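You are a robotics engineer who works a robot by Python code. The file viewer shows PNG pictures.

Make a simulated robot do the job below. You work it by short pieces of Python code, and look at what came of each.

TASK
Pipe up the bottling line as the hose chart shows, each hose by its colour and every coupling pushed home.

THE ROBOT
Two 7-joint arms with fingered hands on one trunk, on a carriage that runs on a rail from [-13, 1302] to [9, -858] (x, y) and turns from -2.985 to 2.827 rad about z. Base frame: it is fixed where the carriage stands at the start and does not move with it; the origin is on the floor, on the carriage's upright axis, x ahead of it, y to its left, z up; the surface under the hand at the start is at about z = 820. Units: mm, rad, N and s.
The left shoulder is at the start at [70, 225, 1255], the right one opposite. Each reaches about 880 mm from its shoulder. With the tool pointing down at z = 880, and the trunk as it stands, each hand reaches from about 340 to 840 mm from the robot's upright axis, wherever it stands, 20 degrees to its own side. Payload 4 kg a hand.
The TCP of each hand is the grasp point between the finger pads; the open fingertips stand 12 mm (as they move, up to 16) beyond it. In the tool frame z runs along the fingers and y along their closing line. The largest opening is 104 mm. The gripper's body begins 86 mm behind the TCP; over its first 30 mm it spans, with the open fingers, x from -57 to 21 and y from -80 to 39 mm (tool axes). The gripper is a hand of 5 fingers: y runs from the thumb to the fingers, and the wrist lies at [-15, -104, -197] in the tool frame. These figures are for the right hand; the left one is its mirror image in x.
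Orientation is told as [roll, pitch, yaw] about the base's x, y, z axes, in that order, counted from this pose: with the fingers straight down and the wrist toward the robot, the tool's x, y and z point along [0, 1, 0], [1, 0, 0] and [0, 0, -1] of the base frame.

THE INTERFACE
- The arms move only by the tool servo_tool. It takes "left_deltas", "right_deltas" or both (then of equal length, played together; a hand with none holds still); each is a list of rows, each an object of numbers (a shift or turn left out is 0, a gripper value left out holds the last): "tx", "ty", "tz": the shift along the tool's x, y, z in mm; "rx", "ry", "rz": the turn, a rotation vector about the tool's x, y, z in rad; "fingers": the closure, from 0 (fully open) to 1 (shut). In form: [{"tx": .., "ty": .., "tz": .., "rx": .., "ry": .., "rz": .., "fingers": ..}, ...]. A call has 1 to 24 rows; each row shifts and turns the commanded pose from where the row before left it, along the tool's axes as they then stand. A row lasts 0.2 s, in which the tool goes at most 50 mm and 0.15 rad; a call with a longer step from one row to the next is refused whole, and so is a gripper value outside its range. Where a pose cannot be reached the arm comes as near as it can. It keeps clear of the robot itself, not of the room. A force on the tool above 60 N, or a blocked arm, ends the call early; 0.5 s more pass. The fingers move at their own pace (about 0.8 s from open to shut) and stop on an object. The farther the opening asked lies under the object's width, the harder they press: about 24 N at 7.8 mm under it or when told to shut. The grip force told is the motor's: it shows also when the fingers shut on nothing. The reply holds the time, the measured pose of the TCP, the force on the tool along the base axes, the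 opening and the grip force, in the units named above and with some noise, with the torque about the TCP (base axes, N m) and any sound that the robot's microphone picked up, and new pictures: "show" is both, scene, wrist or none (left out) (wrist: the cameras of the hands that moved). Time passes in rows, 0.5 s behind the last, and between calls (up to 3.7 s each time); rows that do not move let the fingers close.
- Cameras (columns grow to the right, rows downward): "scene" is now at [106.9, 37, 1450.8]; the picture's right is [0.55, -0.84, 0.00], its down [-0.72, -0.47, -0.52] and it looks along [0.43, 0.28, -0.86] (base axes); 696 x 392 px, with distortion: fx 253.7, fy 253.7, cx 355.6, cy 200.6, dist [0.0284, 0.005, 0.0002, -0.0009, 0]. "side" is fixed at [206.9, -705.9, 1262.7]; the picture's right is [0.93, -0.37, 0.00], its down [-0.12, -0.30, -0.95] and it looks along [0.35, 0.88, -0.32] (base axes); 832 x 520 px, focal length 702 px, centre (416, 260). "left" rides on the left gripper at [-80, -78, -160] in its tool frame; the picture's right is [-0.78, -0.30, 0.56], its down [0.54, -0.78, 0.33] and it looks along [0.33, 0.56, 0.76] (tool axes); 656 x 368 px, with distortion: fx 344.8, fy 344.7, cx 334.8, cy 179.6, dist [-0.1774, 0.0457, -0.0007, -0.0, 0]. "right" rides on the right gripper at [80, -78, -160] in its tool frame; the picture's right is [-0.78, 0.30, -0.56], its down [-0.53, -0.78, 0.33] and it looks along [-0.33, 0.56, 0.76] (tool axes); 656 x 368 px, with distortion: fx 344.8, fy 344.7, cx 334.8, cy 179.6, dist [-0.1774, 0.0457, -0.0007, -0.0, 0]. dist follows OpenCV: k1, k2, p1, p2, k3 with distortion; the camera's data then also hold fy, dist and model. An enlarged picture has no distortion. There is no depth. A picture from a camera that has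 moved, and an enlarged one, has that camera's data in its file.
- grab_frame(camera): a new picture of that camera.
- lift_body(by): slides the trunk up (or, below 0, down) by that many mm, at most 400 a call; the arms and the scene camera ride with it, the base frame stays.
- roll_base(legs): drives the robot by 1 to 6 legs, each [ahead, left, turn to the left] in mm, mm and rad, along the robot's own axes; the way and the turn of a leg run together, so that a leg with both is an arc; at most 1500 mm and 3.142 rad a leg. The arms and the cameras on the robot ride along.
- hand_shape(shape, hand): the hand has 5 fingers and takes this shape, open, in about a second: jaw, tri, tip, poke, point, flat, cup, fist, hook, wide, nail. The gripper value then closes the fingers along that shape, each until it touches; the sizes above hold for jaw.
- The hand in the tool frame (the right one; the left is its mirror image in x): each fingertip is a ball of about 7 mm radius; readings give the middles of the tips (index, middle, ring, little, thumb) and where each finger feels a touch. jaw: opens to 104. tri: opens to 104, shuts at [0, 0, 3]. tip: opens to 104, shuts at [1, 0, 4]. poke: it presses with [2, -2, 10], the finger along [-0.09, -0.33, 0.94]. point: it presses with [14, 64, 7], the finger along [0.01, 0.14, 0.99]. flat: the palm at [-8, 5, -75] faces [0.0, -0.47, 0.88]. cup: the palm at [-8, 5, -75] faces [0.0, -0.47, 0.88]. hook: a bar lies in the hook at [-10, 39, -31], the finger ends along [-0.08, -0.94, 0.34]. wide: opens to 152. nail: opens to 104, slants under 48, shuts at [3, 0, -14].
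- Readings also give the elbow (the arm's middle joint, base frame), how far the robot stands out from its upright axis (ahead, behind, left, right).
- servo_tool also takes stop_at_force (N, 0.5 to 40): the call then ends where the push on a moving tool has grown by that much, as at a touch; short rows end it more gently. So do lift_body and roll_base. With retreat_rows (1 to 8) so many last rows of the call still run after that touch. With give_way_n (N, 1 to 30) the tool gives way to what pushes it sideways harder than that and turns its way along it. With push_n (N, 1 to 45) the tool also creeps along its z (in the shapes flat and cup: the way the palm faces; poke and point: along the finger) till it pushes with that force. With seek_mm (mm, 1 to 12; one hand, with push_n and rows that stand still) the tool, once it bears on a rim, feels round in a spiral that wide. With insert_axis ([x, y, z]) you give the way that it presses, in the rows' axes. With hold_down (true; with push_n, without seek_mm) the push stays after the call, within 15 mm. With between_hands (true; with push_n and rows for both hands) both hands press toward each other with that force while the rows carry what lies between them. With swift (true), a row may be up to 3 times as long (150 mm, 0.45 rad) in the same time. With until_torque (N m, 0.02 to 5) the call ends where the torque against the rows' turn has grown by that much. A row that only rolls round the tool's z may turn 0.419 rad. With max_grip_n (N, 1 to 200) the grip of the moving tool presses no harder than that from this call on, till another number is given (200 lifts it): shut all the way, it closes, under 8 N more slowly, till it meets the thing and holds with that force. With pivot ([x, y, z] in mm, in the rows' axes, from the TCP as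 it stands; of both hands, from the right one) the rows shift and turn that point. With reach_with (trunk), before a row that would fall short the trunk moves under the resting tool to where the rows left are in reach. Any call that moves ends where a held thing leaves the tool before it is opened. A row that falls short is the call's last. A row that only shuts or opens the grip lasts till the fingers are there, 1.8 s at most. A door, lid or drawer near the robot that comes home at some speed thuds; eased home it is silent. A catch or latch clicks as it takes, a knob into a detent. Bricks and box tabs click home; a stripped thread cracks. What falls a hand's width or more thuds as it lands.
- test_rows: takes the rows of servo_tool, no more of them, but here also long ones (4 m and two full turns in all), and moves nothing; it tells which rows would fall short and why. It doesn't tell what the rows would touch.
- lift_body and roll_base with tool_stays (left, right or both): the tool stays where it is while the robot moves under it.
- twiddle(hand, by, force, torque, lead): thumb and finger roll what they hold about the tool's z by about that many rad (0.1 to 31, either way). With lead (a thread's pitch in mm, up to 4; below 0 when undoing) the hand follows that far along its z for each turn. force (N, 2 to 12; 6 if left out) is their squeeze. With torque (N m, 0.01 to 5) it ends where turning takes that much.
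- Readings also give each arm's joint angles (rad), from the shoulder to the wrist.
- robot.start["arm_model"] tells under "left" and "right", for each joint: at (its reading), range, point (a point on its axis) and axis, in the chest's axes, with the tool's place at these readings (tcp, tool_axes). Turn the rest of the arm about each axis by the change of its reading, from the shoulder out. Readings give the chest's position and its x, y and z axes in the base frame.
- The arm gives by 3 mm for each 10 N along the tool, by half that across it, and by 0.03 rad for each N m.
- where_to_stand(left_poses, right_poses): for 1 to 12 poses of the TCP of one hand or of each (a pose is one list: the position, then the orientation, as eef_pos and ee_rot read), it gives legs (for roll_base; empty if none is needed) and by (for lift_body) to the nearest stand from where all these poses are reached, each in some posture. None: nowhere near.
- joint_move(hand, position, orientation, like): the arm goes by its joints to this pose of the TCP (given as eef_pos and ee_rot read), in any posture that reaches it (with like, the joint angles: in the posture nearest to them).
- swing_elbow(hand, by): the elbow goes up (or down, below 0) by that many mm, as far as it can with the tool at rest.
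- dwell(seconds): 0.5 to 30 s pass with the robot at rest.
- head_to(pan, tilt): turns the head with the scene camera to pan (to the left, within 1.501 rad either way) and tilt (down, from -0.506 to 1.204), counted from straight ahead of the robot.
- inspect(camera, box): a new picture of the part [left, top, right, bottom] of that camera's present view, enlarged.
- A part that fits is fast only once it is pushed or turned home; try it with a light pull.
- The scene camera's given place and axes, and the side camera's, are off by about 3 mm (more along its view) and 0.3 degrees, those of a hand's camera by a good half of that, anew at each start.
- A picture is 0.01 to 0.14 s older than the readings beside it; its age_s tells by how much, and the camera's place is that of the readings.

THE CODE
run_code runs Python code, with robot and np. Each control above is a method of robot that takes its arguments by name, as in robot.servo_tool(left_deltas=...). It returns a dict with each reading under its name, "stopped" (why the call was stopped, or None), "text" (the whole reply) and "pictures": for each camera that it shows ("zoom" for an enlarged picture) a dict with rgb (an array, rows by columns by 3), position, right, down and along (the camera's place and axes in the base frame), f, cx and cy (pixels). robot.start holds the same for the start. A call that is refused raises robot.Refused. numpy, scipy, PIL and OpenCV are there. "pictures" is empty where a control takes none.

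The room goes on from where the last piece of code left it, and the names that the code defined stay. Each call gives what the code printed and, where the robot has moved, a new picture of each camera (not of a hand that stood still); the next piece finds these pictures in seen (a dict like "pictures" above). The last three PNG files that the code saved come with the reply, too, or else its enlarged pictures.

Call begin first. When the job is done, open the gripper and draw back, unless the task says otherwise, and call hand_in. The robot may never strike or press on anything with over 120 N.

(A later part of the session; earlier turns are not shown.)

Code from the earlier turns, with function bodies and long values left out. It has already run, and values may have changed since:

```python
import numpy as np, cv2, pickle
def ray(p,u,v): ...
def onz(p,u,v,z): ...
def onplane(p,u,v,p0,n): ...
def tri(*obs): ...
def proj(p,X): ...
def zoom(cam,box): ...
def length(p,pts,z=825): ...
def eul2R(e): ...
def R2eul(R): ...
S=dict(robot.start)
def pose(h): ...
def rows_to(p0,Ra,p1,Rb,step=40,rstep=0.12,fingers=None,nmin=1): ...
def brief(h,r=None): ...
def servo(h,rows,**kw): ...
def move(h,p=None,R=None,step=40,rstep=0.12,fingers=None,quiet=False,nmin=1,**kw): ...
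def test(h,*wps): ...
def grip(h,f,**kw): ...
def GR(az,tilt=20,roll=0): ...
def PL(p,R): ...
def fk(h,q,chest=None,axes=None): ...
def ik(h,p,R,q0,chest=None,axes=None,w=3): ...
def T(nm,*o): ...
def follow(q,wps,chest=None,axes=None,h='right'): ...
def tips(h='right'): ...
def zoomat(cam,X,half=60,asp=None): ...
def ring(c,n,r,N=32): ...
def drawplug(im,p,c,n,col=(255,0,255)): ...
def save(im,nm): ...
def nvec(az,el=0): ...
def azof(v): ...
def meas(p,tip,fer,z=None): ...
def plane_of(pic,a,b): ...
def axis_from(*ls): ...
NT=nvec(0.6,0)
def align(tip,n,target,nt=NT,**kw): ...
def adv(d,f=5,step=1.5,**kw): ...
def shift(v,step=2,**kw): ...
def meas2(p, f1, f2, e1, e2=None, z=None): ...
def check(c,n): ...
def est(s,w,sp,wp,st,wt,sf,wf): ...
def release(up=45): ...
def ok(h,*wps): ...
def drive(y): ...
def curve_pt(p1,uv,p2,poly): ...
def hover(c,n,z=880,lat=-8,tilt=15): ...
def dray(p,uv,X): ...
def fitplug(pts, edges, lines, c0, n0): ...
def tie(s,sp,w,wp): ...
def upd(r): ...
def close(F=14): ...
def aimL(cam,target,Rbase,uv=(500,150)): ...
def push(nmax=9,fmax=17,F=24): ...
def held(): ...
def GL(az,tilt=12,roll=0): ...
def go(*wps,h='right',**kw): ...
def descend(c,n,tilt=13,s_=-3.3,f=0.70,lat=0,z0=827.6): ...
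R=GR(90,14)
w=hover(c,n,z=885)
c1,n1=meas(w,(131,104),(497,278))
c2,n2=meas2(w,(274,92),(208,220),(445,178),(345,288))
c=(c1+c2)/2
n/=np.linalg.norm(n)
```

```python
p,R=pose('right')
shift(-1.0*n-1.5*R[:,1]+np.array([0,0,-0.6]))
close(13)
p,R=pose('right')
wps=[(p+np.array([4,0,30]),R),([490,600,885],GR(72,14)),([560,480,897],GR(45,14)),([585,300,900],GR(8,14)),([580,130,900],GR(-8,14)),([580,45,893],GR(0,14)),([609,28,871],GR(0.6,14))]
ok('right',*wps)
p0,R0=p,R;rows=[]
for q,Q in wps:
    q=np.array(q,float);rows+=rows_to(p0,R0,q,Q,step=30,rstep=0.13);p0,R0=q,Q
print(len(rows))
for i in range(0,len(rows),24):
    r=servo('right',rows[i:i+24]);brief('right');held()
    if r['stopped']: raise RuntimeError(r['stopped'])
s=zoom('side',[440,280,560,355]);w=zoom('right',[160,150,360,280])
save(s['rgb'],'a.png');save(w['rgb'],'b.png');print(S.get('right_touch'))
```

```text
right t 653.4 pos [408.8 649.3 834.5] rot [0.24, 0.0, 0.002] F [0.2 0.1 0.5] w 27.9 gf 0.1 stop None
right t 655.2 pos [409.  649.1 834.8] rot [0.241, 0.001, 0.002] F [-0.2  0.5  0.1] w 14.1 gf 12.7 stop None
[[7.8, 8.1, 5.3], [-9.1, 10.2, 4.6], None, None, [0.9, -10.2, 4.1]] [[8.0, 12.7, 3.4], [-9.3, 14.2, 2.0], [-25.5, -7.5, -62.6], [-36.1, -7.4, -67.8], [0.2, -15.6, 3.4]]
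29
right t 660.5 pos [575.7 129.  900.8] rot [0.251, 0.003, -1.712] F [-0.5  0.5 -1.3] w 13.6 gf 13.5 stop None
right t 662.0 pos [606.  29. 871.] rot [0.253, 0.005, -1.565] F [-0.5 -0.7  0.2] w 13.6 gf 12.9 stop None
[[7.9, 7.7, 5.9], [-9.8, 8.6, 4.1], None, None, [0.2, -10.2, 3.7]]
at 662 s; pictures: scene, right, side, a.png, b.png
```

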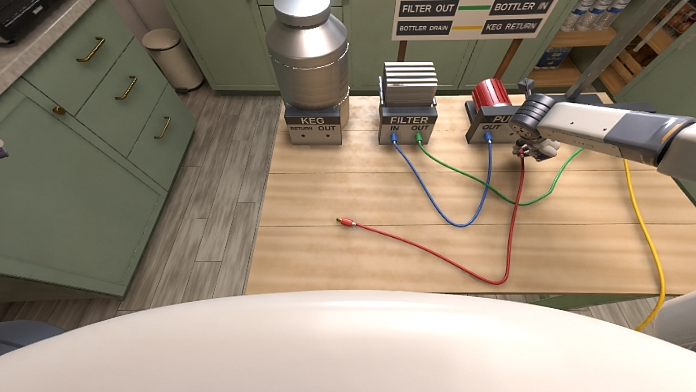

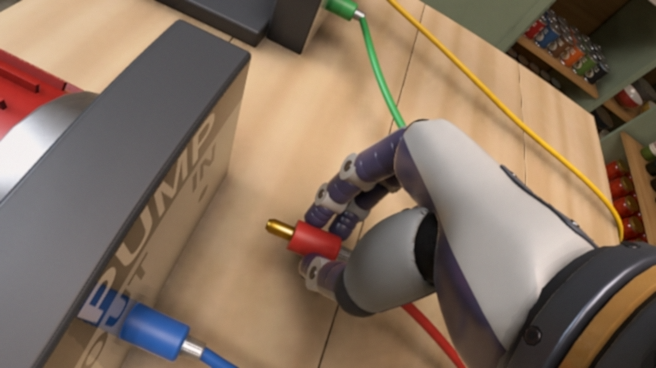

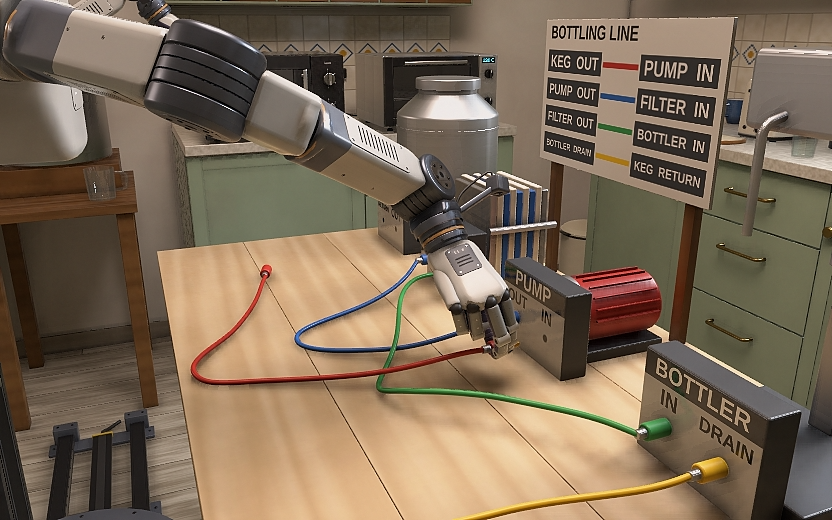

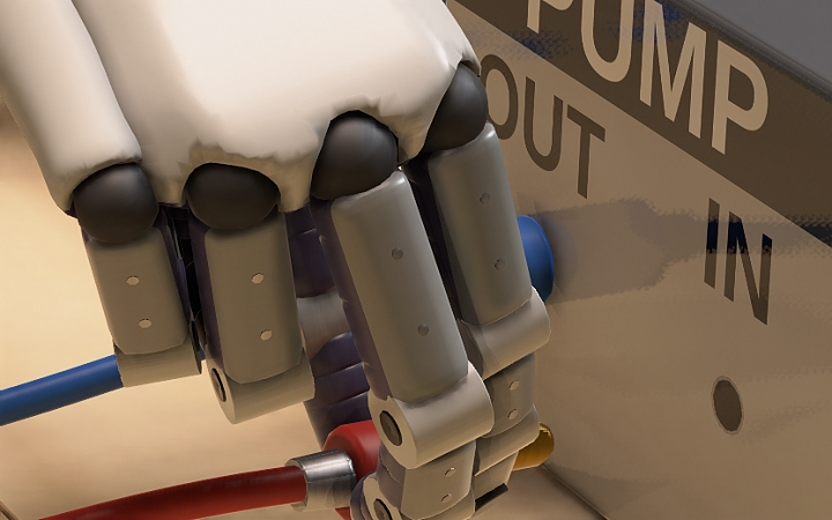

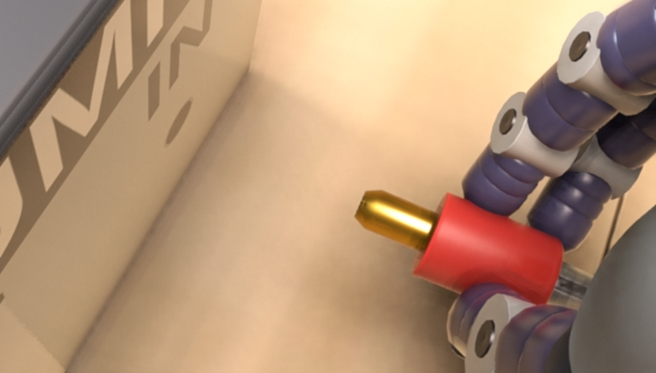

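```python
s2,po=tie(s,(728,404),w,(179,121))
p,R=pose('right')
tip,n=fitplug([(w,(361,206),0),(w,(430,233),15),(s2,(299,484),53),(s2,(548,441),0)],[(w,(470,202),9.4),(w,(555,238),9.4),(w,(422,277),9.4),(w,(450,291),9.4),(s2,(350,422),9.4)],[],p+33*NT,NT)
print('tip in tool',R.T@(tip-p),'gap',po-tip)
assert abs(azof(n))<15 and abs(n[2])<0.3
align(tip,n,po-20*NT,step=8);held()
s=zoom('side',[450,300,570,375]);w=zoom('right',[220,170,360,270])
save(s['rgb'],'a.png');save(w['rgb'],'b.png');print(S.get('right_touch'),proj(w,po[None]),proj(s,po[None]))
```

```text
shift [-3.1   1.36 -1.2 ] port [678.67  29.47 863.86]
fit [638.45  28.93 863.23   1.48  -1.27] res [-0.07 -0.38  0.16  0.32  0.   -0.03  0.09  0.03  0.14 -0.34  0.18 -0.03 -0.2  -0.09 -0.5  -0.06  0.2 ]
tip in tool [ -3.2  -29.47  15.33] gap [40.22  0.53  0.64]
right t 664.0 pos [604.   47.8 865.4] rot [0.255, 0.023, -1.578] F [ 0.5 -0.1 -0.4] w 14.3 gf 12.6 stop None
OFF by 28.987608469077237 time_s: 664.0
left_eef_pos: [337.5, 1036.1, 1150.2]
left_ee_rot: [-0.001, -0.002, -0.003]
left_contact_force: [0.0, -0.3, 0.4]
left_moment: [-0.03, -0.03, -0.02]
left_gripper_width: 31.4
left_gripper_force: 0.0
left_shape: tri
left_fingertips: [[-7.5, 22.0, 4.1], [8.7, 23.6, 3.8], [25.4, -7.0, -54.4], [35.7, -8.5, -62.0], [-0.6, -22.9, 3.3]]
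left_joint angles: [2.204, 2.03, -1.651, 2.105, 1.527, -
[[8.4, 7.8, 5.6], [-9.1, 8.8, 3.6], None, None, [0.4, -10.0, 4.1]] [ 63.86 -19.58] [640.7  270.83]
at 664 s; pictures: scene, right, side, a.png, b.png
```

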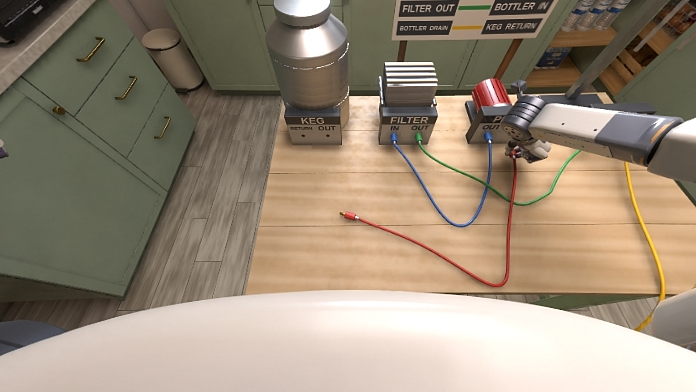

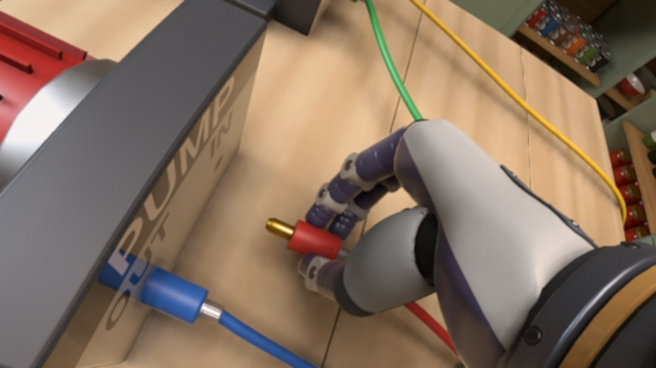

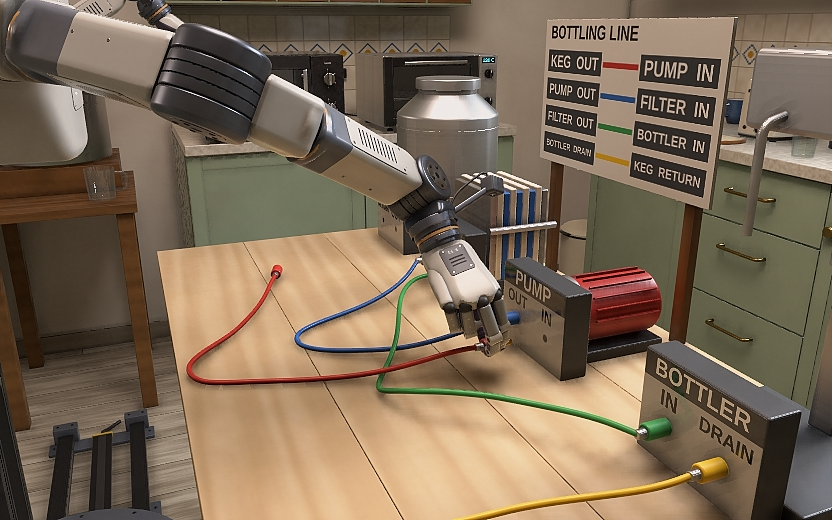

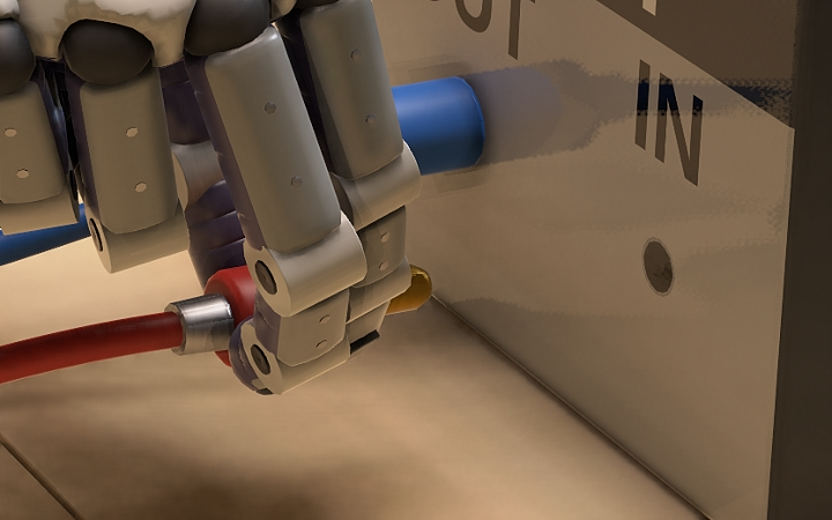

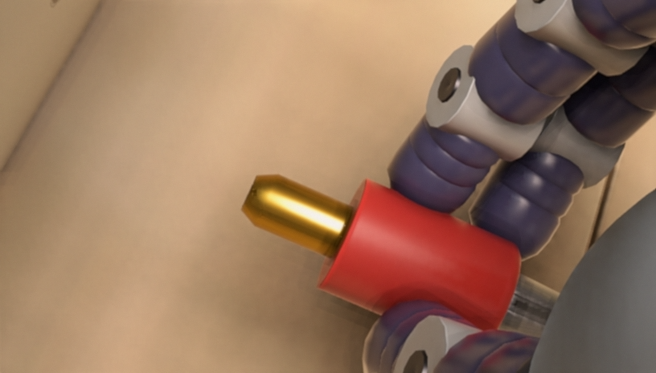

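```python
R0=np.array([[0,1,0],[1,0,0],[0,0,-1.]])
p,R=pose('right');print(p,R,GR(0.6,14))
assert np.abs(R-GR(0.6,14)).max()<0.06
tip=p+R@np.array([29.7,0.1,15.5]);
n=R@(GR(0.6,14).T@nvec(1.48,-1.27))
print(tip,n)
align(tip,n,po-22*NT,step=8);held()
s=zoom('side',[450,300,570,375]);w=zoom('right',[220,170,360,270])
save(s['rgb'],'a.png');save(w['rgb'],'b.png');print(S.get('right_touch'),proj(w,po[None]),proj(s,po[None]))
```

```text
[604.   47.8 865.4] [[ 0.97 -0.01  0.25]
 [-0.01 -1.    0.02]
 [ 0.25 -0.02 -0.97]] [[ 0.97  0.01  0.24]
 [ 0.01 -1.    0.  ]
 [ 0.24  0.   -0.97]]
[636.65  47.64 857.89] [ 1.    0.01 -0.01]
right t 665.6 pos [624.1  27.9 871.4] rot [0.262, 0.023, -1.578] F [-0.6  0.3 -1. ] w 14.3 gf 12.8 stop None
[[7.5, 8.1, 6.2], [-9.0, 8.6, 4.3], None, None, [-0.3, -9.9, 3.7]] [115.28 159.19] [640.7  270.83]
at 666 s; pictures: scene, right, side, a.png, b.png
```

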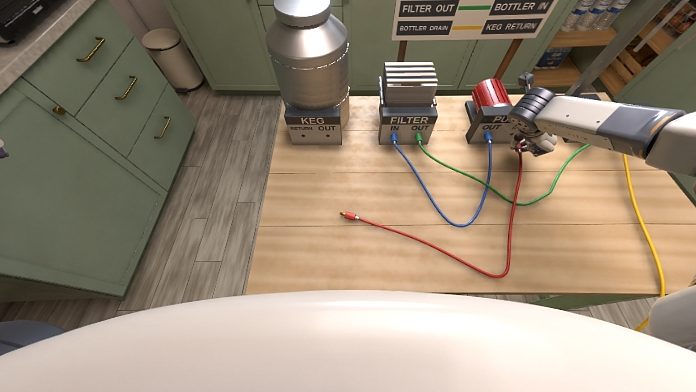

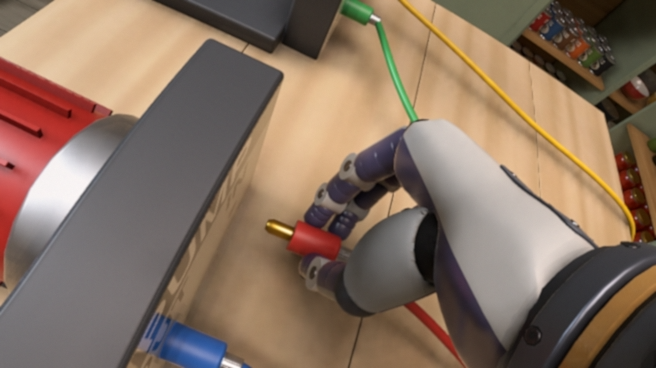

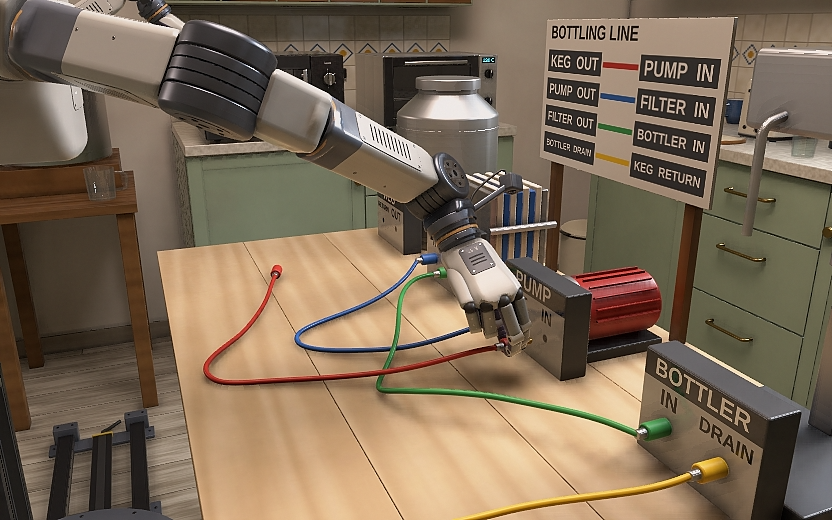

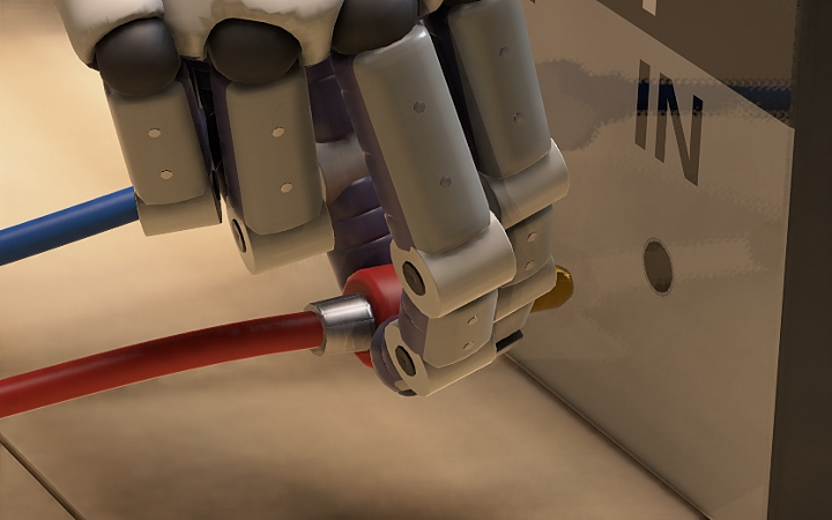

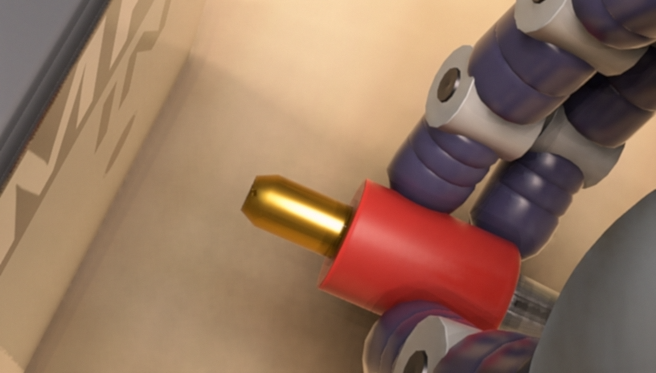

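```python
s2,po=tie(s,(658,266),w,(120,145))
p,R=pose('right')
tip,n=fitplug([(w,(249,196),0),(w,(342.5,233.5),15),(s2,(315,329),53),(s2,(567,286),0)],[(w,(385,187),9.4),(w,(512,243),9.4),(w,(330,292),9.4),(w,(370,310),9.4),(s2,(370,266),9.4)],[],p+33*NT,NT)
print('tip in tool',R.T@(tip-p),'gap',po-tip)
assert abs(azof(n))<8 and abs(n[2])<0.15 and np.abs((po-tip)[1:]).max()<4
align(tip,n,po-4*NT,step=5);held()
push()
s=zoom('side',[490,310,570,360])
save(s['rgb'],'a.png');print(S.get('right_touch'))
```

```text
shift [-1.79  0.87 -0.53] port [678.94  27.6  865.19]
fit [657.64  26.18 865.27  -0.17  -0.54] res [-0.4  -0.5   0.2   0.21 -0.03 -0.01  0.47 -0.12  0.26 -0.28  0.17 -0.   -0.17 -0.04 -0.47 -0.38  0.3 ]
tip in tool [30.83  1.62 14.58] gap [21.3   1.42 -0.08]
right t 667.7 pos [641.3  28.5 870.5] rot [0.272, 0.024, -1.561] F [-0.6 -0.2  0. ] w 13.3 gf 13.1 stop None
right t 669.5 pos [650.2  29.2 871.2] rot [0.27, 0.022, -1.563] F [-3.6 -0.6 -1.3] w 13.3 gf 13.0 stop None
['right_moment: [-0.02, -0.01, -0.02]'] [[8.5, 7.7, 5.1], [-9.3, 9.6, 3.8], None, None, [-0.2, -10.5, 4.1]]
right t 671.2 pos [652.4  28.8 872. ] rot [0.27, 0.022, -1.563] F [-5.1 -0.6  0.6] w 10.6 gf 23.8 stop None
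right t 672.0 pos [656.3  30.  871.4] rot [0.272, 0.022, -1.563] F [-5.3 -0.4  1.2] w 10.5 gf 24.2 stop None
right t 672.9 pos [657.1  29.1 871.1] rot [0.269, 0.022, -1.566] F [-6.1  0.5  1.2] w 10.6 gf 24.5 stop None
right t 673.9 pos [658.2  27.9 872.2] rot [0.267, 0.023, -1.564] F [-11.7   1.4   1.8] w 10.3 gf 24.0 stop None
right t 675.0 pos [661.8  29.5 872.5] rot [0.264, 0.02, -1.569] F [-13.8   0.9   1.4] w 10.3 gf 23.7 stop None
right t 676.4 pos [665.3  28.6 872.1] rot [0.265, 0.021, -1.568] F [-12.5  -0.4   2. ] w 10.2 gf 24.3 stop None
right t 677.7 pos [665.   29.8 874.2] rot [0.264, 0.021, -1.568] F [-16.1   0.7   0.9] w 10.0 gf 24.5 stop None
right t 678.6 pos [667.3  28.9 873.2] rot [0.263, 0.022, -1.57] F [-19.3   1.1   1.5] w 10.4 gf 24.0 stop None
[[7.5, 8.5, 7.4], [-10.5, 8.2, 3.7], None, None, [-5.9, -9.6, 3.7]]
at 679 s; pictures: scene, right, left, side, a.png
```

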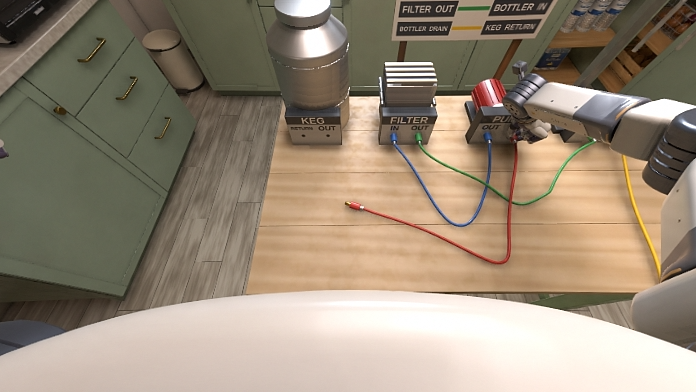

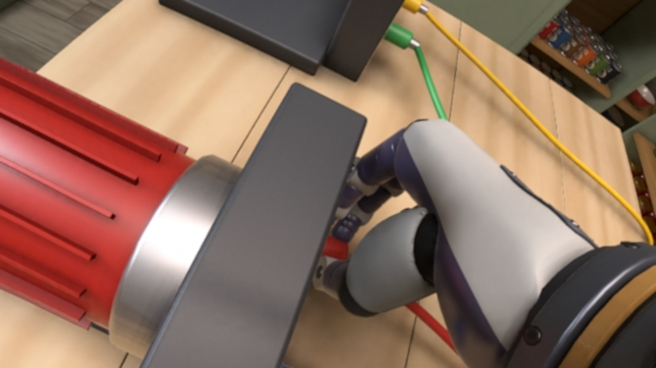

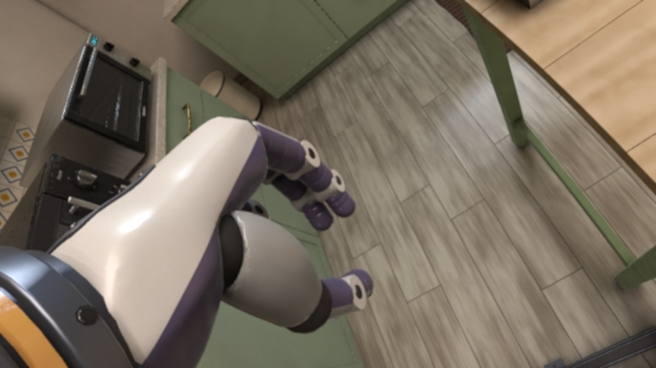

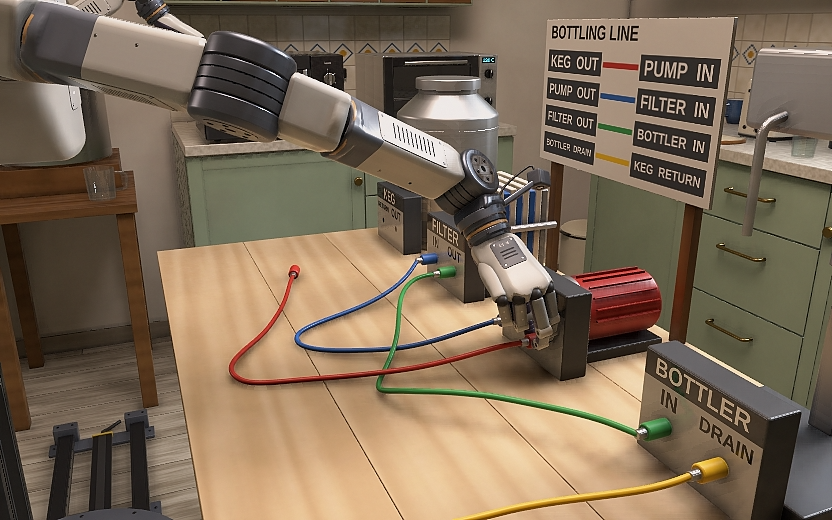

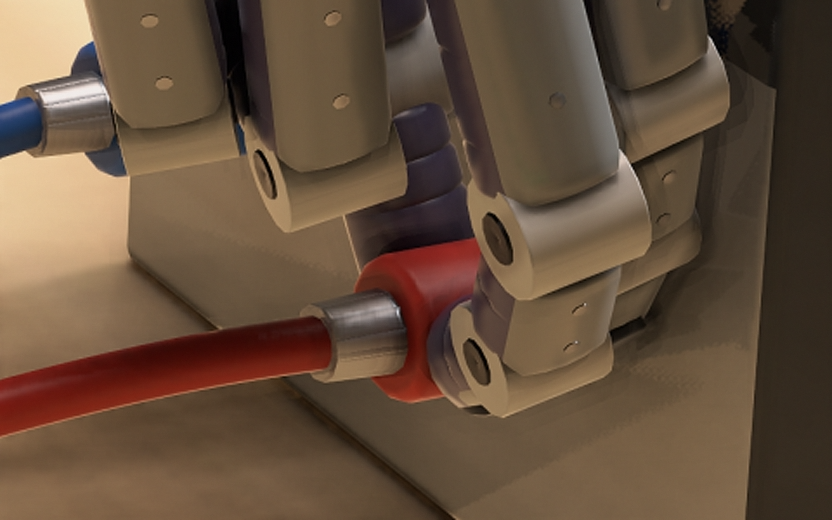

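```python
release()
go(([624,28,920],GR(0.6,17)),step=15)
s=zoom('side',[490,310,570,360]);w=zoomat('right',po-14*NT,50)
save(s['rgb'],'a.png');save(w['rgb'],'b.png')
```

```text
right t 679.7 pos [666.   27.4 873.4] rot [0.27, 0.02, -1.566] F [-7.2 -1.1  0.1] w 10.1 gf 24.4 stop None
right t 683.4 pos [655.1  30.7 872.7] rot [0.268, 0.021, -1.567] F [-0.2 -0.4  0.1] w 34.0 gf 0.0 stop None
right t 685.1 pos [632.1  29.9 916.5] rot [0.268, 0.021, -1.567] F [-0.2 -0.6  0. ] w 34.1 gf 0.0 stop None
right t 685.7 pos [624.4  27.7 920.2] rot [0.304, 0.004, -1.559] F [ 0.1 -0.1  1. ] w 34.1 gf 0.1 stop None
at 686 s; pictures: scene, right, side, a.png, b.png
```

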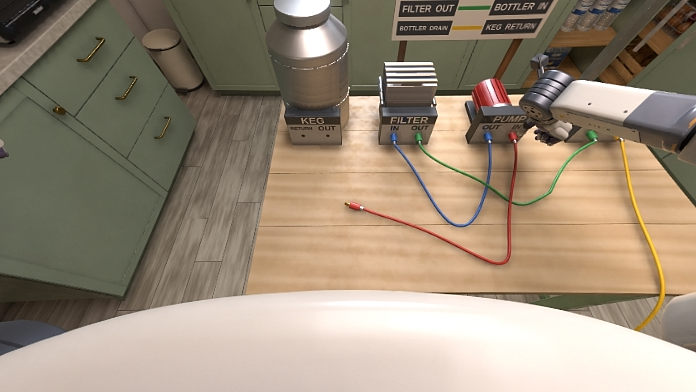

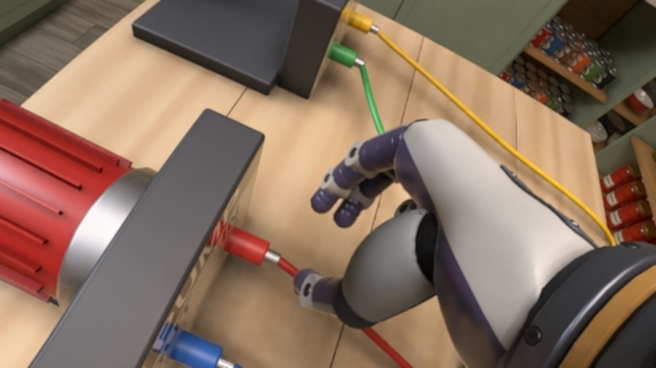

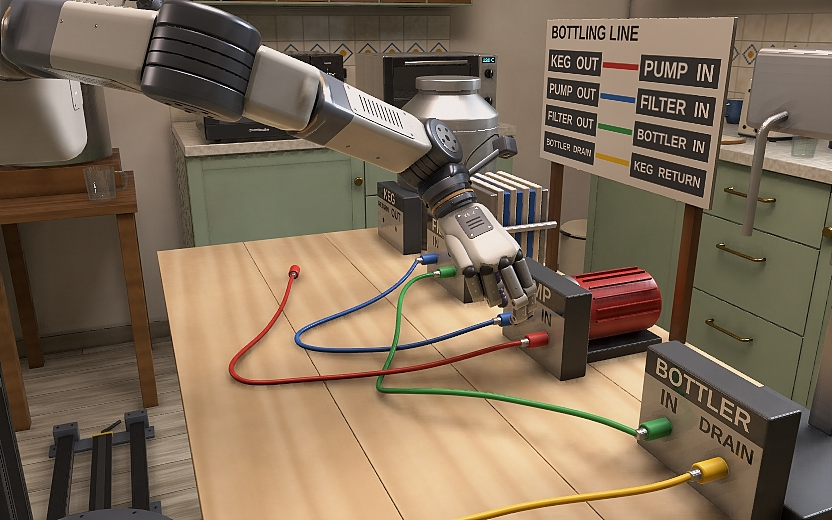

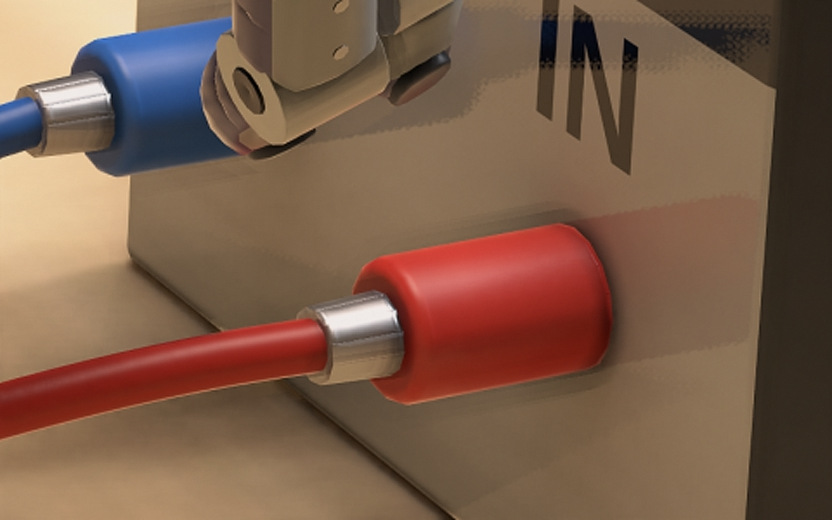

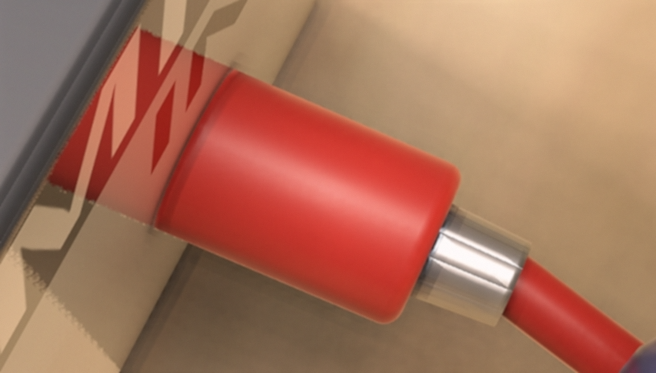

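```python
cr,nr=meas(seen['scene'],(345,203),(364,209))
go(([560,60,980],GR(5,14)),([480,230,1000],GR(55,14)),step=35,fingers=0.70)
drive(790)
for t,ro in ((14,0),(14,-15),(14,-22),(16,-20)):
    Rr=GR(0.6,t,ro);cam=np.array([663,602,871])+Rr@np.array([80,-78,-160]);print(t,ro,cam,np.hypot(cam[0]-808,cam[1]-640)-108)
R=GR(azof(nr),14)
test('right',([cr[0],cr[1],900],R),([cr[0],cr[1],834],R),([cr[0],cr[1],880],R),([540,580,885],GR(30,14,-10)),([603,602,871],GR(0.6,14,-22)),([665,602,871],GR(0.6,14,-22)))
```

```text
len 56.3 az 70.1 c [448.06 517.24 829.  ]
right t 686.9 pos [560.2  59.6 980.9] rot [0.246, -0.006, -1.487] F [ 0.1 -0.6  0.7] w 32.1 gf 0.0 stop None
right t 689.0 pos [ 478.7  230.7 1001.2] rot [0.241, 0.002, -0.609] F [-0.5 -0.7 -0.3] w 32.1 gf 0.1 stop None
base [-4.6, 790.6, -0.002] None
right t 691.3 pos [ 475.1  499.5 1000.7] rot [0.24, 0.003, -0.61] F [ 0.9  0.2 -0.3] w 32.1 gf 0.1 stop None
14 0 [ 701.1  680.4 1045.6] 6.283096587537244
14 -15 [ 700.65  722.93 1019.46] 27.652298617794997
14 -22 [ 700.47  740.13 1003.67] 38.9276695686126
16 -20 [ 694.4   735.78 1009.57] 40.587738100507266
8 right hand would fall short: row 2, 4 (row 2: joint 5 at its end (1 is at the shoulder); short by 5.0 mm and 0.0 rad; another posture of the arm reaches the last pose; with reach_with the robot looks for a place from which the rows are in reach)
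right fingertips at the last pose, as now bent (base frame): [[676.0, 579.0, 879.0], [658.0, 579.0, 875.0], [628.0, 625.0, 913.0], [615.0, 627.0, 915.0], [666.0, 622.0, 860.0]]
at 691 s; pictures: scene, right, left, side
```

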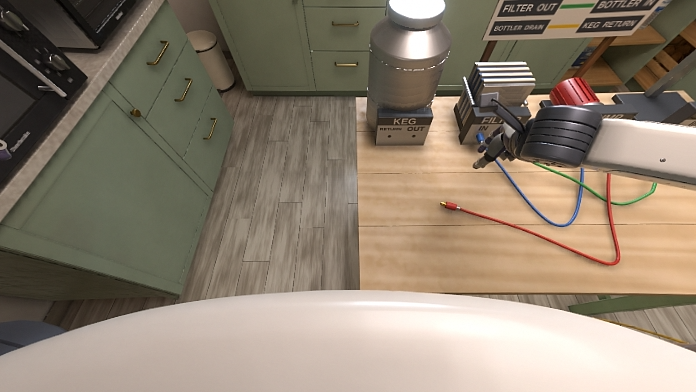

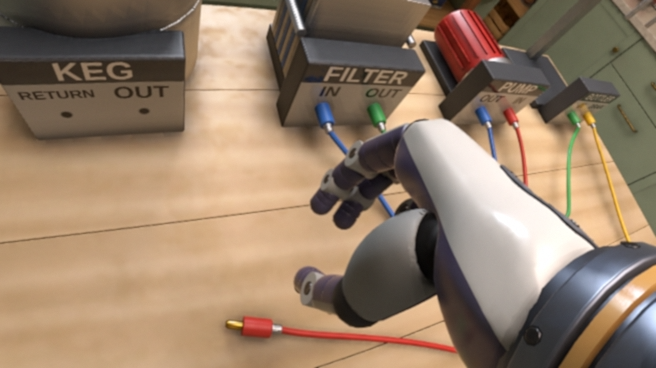

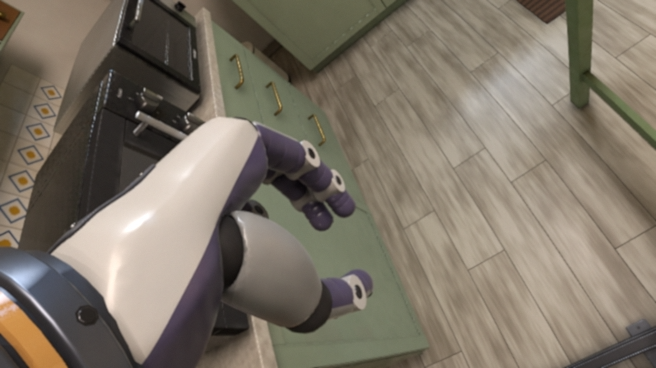

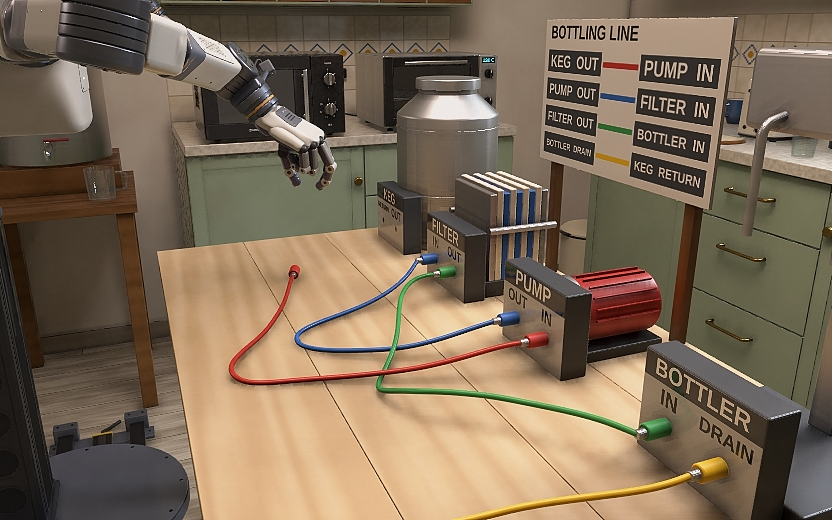

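```python
cr,nr=meas(seen['right'],(226,324),(282,329))
print(S['right_joint angles'],[ (j['range']) for j in robot.start['arm_model']['right']['joints']] if 'joints' in robot.start['arm_model']['right'] else robot.start['arm_model']['right'].keys())
R=GR(azof(nr),14)
for dy in (50,100,150,200):
    o=np.array([0,dy,0]);print('base',790-dy)
    test('right',*[(np.array(q)+o,Q) for q,Q in (([cr[0],cr[1],900],R),([cr[0],cr[1],832],R),([cr[0],cr[1],880],R),([540,580,885],GR(30,14,-10)),([603,602,871],GR(0.6,14,-22)),([670,602,871],GR(0.6,14,-22)))])
```

```text
len 53.7 az 72.3 c [445.63 516.65 829.  ]
[1.599, 1.251, -1.859, 2.295, -2.435, 1.279, -1.218] dict_keys(['at', 'range', 'point', 'axis', 'slides', 'tcp', 'tool_axes'])
base 740
8 right hand would fall short: row 2 (row 2: joint 5 at its end (1 is at the shoulder); short by 41.0 mm and 0.0 rad; another posture of the arm reaches the last pose; with reach_with the robot looks for a place from which the rows are in reach)
right fingertips at the last pose, as now bent (base frame): [[681.0, 629.0, 879.0], [663.0, 629.0, 875.0], [633.0, 675.0, 913.0], [620.0, 677.0, 915.0], [671.0, 672.0, 860.0]]
base 690
9 right hand would fall short: row 3, 9 (row 3: joint 5 at its end (1 is at the shoulder); short by 35.0 mm and 0.0 rad; the last pose is in reach with the trunk moved by -50.0 mm; with reach_with the robot looks for a place from which the rows are in reach)
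right fingertips at the last pose, as now bent (base frame): [[681.0, 679.0, 879.0], [663.0, 678.0, 875.0], [633.0, 725.0, 913.0], [620.0, 727.0, 915.0], [671.0, 722.0, 860.0]]
base 640
9 right hand would fall short: row 9 (row 9: the arm would meet the robot's body; short by 66.0 mm and 0.0 rad; the last pose is in reach with the trunk moved by -200.0 mm; with reach_with the robot looks for a place from which the rows are in reach)
right fingertips at the last pose, as now bent (base frame): [[681.0, 729.0, 879.0], [663.0, 729.0, 875.0], [633.0, 775.0, 913.0], [620.0, 777.0, 916.0], [671.0, 772.0, 860.0]]
base 590
9 right hand would fall short: row 8, 9 (row 8: the arm is stretched; short by 16.0 mm and 0.122 rad; no clear posture reaches the last pose from here; with reach_with the robot looks for a place from which the rows are in reach)
right fingertips at the last pose, as now bent (base frame): [[681.0, 779.0, 879.0], [663.0, 779.0, 875.0], [633.0, 825.0, 913.0], [620.0, 827.0, 916.0], [672.0, 822.0, 860.0]]
at 691 s; pictures: scene, side
```

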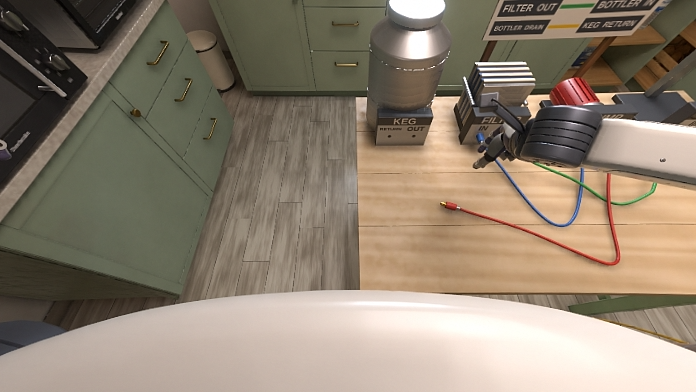

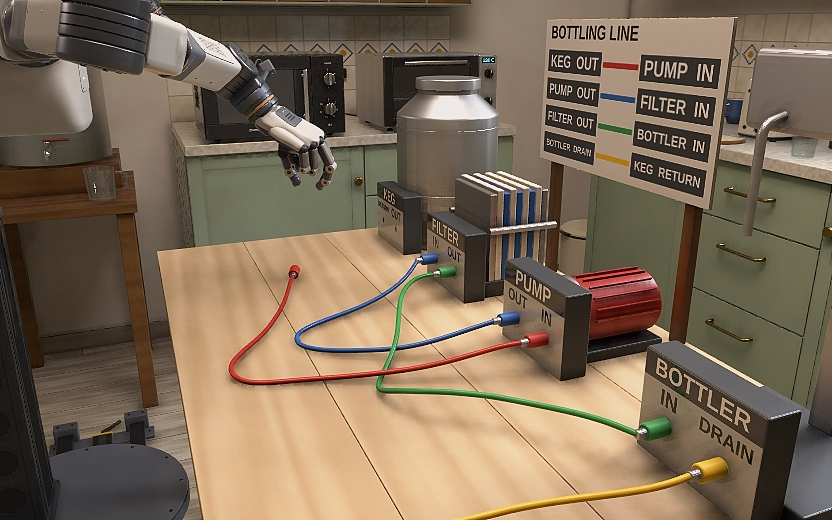

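```python
print(robot.start['arm_model']['right']['range'])
for dy in (-30,-70,-120):
    o=np.array([0,dy,0]);print('base',790-dy)
    test('right',*[(np.array(q)+o,Q) for q,Q in (([cr[0],cr[1],900],R),([cr[0],cr[1],832],R),([cr[0],cr[1],880],R),([540,580,885],GR(30,14,-10)),([603,602,871],GR(0.6,14,-22)),([670,602,871],GR(0.6,14,-22)))])
```

```text
[[-1.15192, 2.96706], [-0.40143, 2.56563], [-2.56563, 2.56563], [0.03491, 2.51327], [-2.86234, 2.86234], [-2.00713, 2.00713], [-3.00197, 3.00197]]
base 820
8 right hand would fall short: row 4 (row 4: joint 5 at its end (1 is at the shoulder); short by 26.0 mm and 0.175 rad; another posture of the arm reaches the last pose; with reach_with the robot looks for a place from which the rows are in reach)
right fingertips at the last pose, as now bent (base frame): [[681.0, 549.0, 878.0], [663.0, 549.0, 875.0], [633.0, 595.0, 913.0], [620.0, 597.0, 915.0], [671.0, 592.0, 860.0]]
base 860
8 every row is in reach
right fingertips at the last pose, as now bent (base frame): [[681.0, 509.0, 878.0], [663.0, 509.0, 875.0], [633.0, 555.0, 913.0], [620.0, 557.0, 915.0], [671.0, 552.0, 860.0]]
base 910
8 every row is in reach
right fingertips at the last pose, as now bent (base frame): [[681.0, 459.0, 878.0], [663.0, 459.0, 875.0], [633.0, 505.0, 912.0], [620.0, 507.0, 915.0], [671.0, 502.0, 860.0]]
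at 691 s; pictures: scene, side
```

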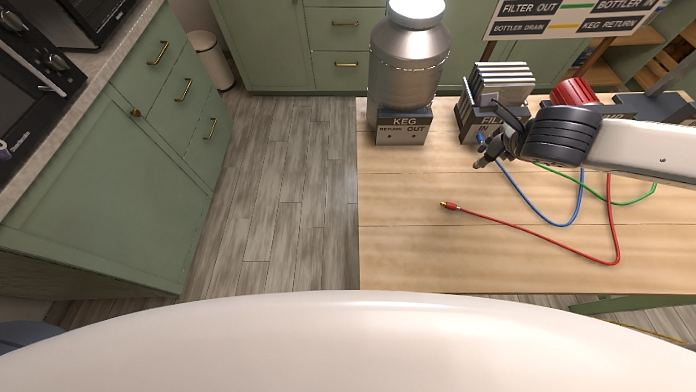

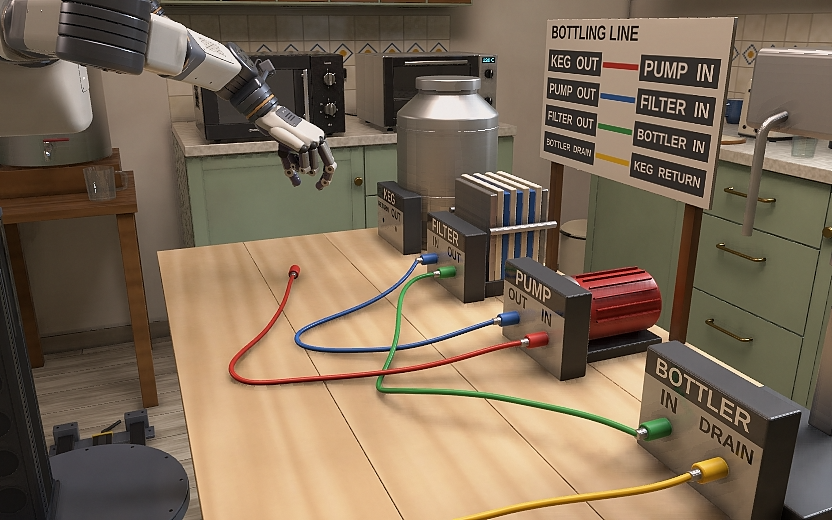

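```python
print({k:v for k,v in S.items() if 'stands' in k or 'elbow' in k or 'out' in k})
go(([320,1210,1130],GR(90,0)),h='left',step=30)
print({k:v for k,v in S.items() if 'stands' in k or 'elbow' in k or 'out' in k})
drive(905)
go(([460,530,950],GR(68,15)),step=30)
w=hover(cr,nr,z=885)
save(w['rgb'],'a.png')
print(S['right_joint angles'])
```

```text
{'left_elbow': [-40.9, 1325.9, 1178.6], 'right_elbow': [184.0, 245.8, 1259.8], 'stands out': [532.0, 228.0, 736.0, 1868.0], "right joints allow a turn about the tool's z of": [4.887, -0.873], 'right hand out of reach, approached as far as the arm can': 'row 2 (row 2: joint 4 at its end (1 is at the shoulder); short by 23.0 mm and 0.017 rad)', "left joints allow a turn about the tool's z of": [1.745, -1.222], 'left hand out of reach, approached as far as the arm can': 'row 1'}
left t 692.6 pos [ 320.1 1209.1 1128.6] rot [0.003, 0.0, -0.004] F [-0.2 -0.2  0. ] w 31.4 gf 0.2 stop None
{'left_elbow': [-53.4, 1319.7, 1176.0], 'right_elbow': [182.9, 245.5, 1257.8], 'stands out': [532.0, 228.0, 736.0, 1868.0], "right joints allow a turn about the tool's z of": [4.887, -0.873], 'right hand out of reach, approached as far as the arm can': 'row 2 (row 2: joint 4 at its end (1 is at the shoulder); short by 23.0 mm and 0.017 rad)', "left joints allow a turn about the tool's z of": [2.443, -0.349], 'left hand out of reach, approached as far as the arm can': 'row 1'}
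base [-9.0, 901.2, -0.005] None
right t 694.4 pos [ 474.   609.8 1001.7] rot [0.241, 0.004, -0.61] F [ 0.3  0.6 -0.3] w 32.1 gf 0.1 stop None
right t 695.8 pos [460.8 532.4 949.7] rot [0.26, 0.0, -0.379] F [0.9 0.  0.4] w 32.1 gf 0.1 stop None
right t 696.8 pos [434.6 510.8 884.3] rot [0.268, 0.002, -0.316] F [1.3 0.1 0.3] w 32.1 gf 0.0 stop None
[1.349, 1.525, -1.995, 2.063, -2.686, 0.559, -1.532]
at 697 s; pictures: scene, right, left, side, a.png
```

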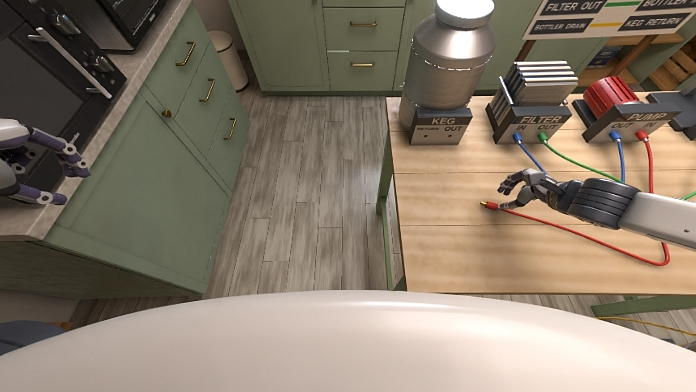

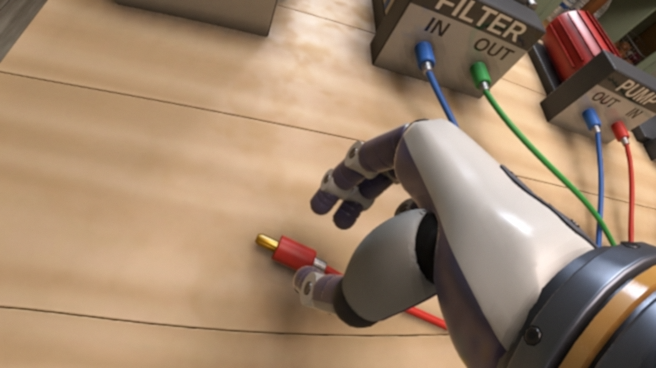

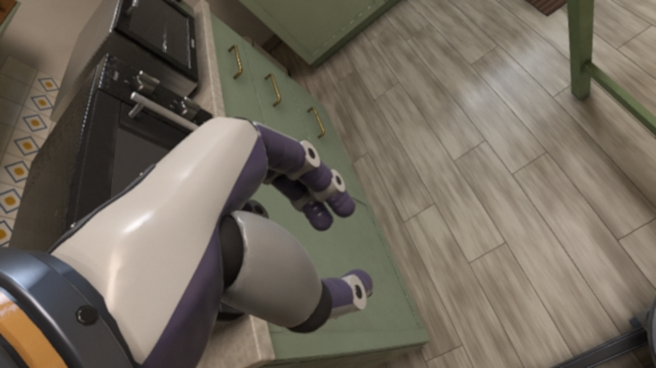

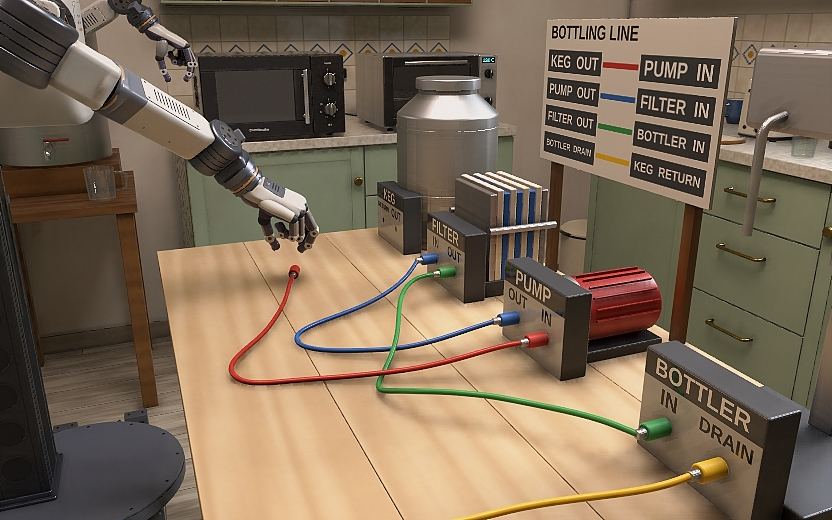

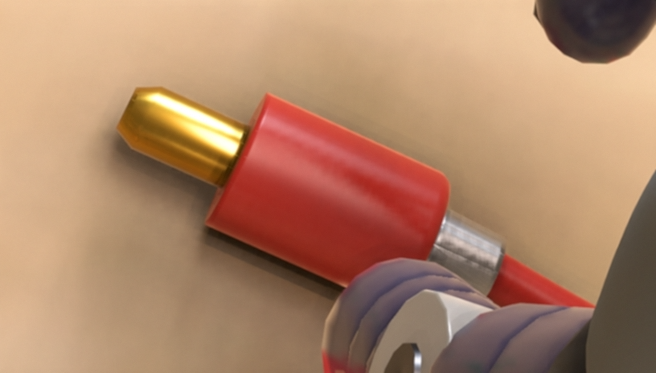

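```python
c1,n1=meas(w,(126,108),(494,274))
c2,n2=meas2(w,(268,93),(205,225),(440,173),(340,286))
c=(c1+c2)/2;n=(n1+n2);n/=np.linalg.norm(n)
descend(c,n,tilt=14,s_=-4.8,f=0.70,z0=827.8)
wz=check(c,n)
print(S['right_joint angles'])
p,R=pose('right')
wpsK=[(p+np.array([2,2,35]),R),([520,570,885],GR(40,14,-8)),([575,598,880],GR(10,14,-18)),([600,602,871],GR(0.6,14,-22))]
test('right',*wpsK,([670,602,871],GR(0.6,14,-22)))
```

```text
len 53.2 az 71.3 c [443.07 516.75 829.  ]
az [np.float64(70.9), np.float64(71.0)] c [442.73 516.45 829.  ]
right t 700.1 pos [443.  512.1 834.7] rot [0.243, 0.004, -0.333] F [ 0.2 -0.3  0.6] w 32.1 gf 0.1 stop None
target [441.35 512.06] 833.7375190177011 [None, [-13.4, 19.3, 11.4], None, None, None]
tips along [  5.93 -12.35  -3.24] z [832.72 828.81 832.03]
[1.059, 1.421, -1.798, 1.96, -2.85, 0.559, -1.382]
7 every row is in reach
right fingertips at the last pose, as now bent (base frame): [[680.0, 580.0, 877.0], [662.0, 580.0, 874.0], [632.0, 626.0, 911.0], [619.0, 628.0, 914.0], [670.0, 623.0, 859.0]]
at 700 s; pictures: scene, right, side, a.png
```

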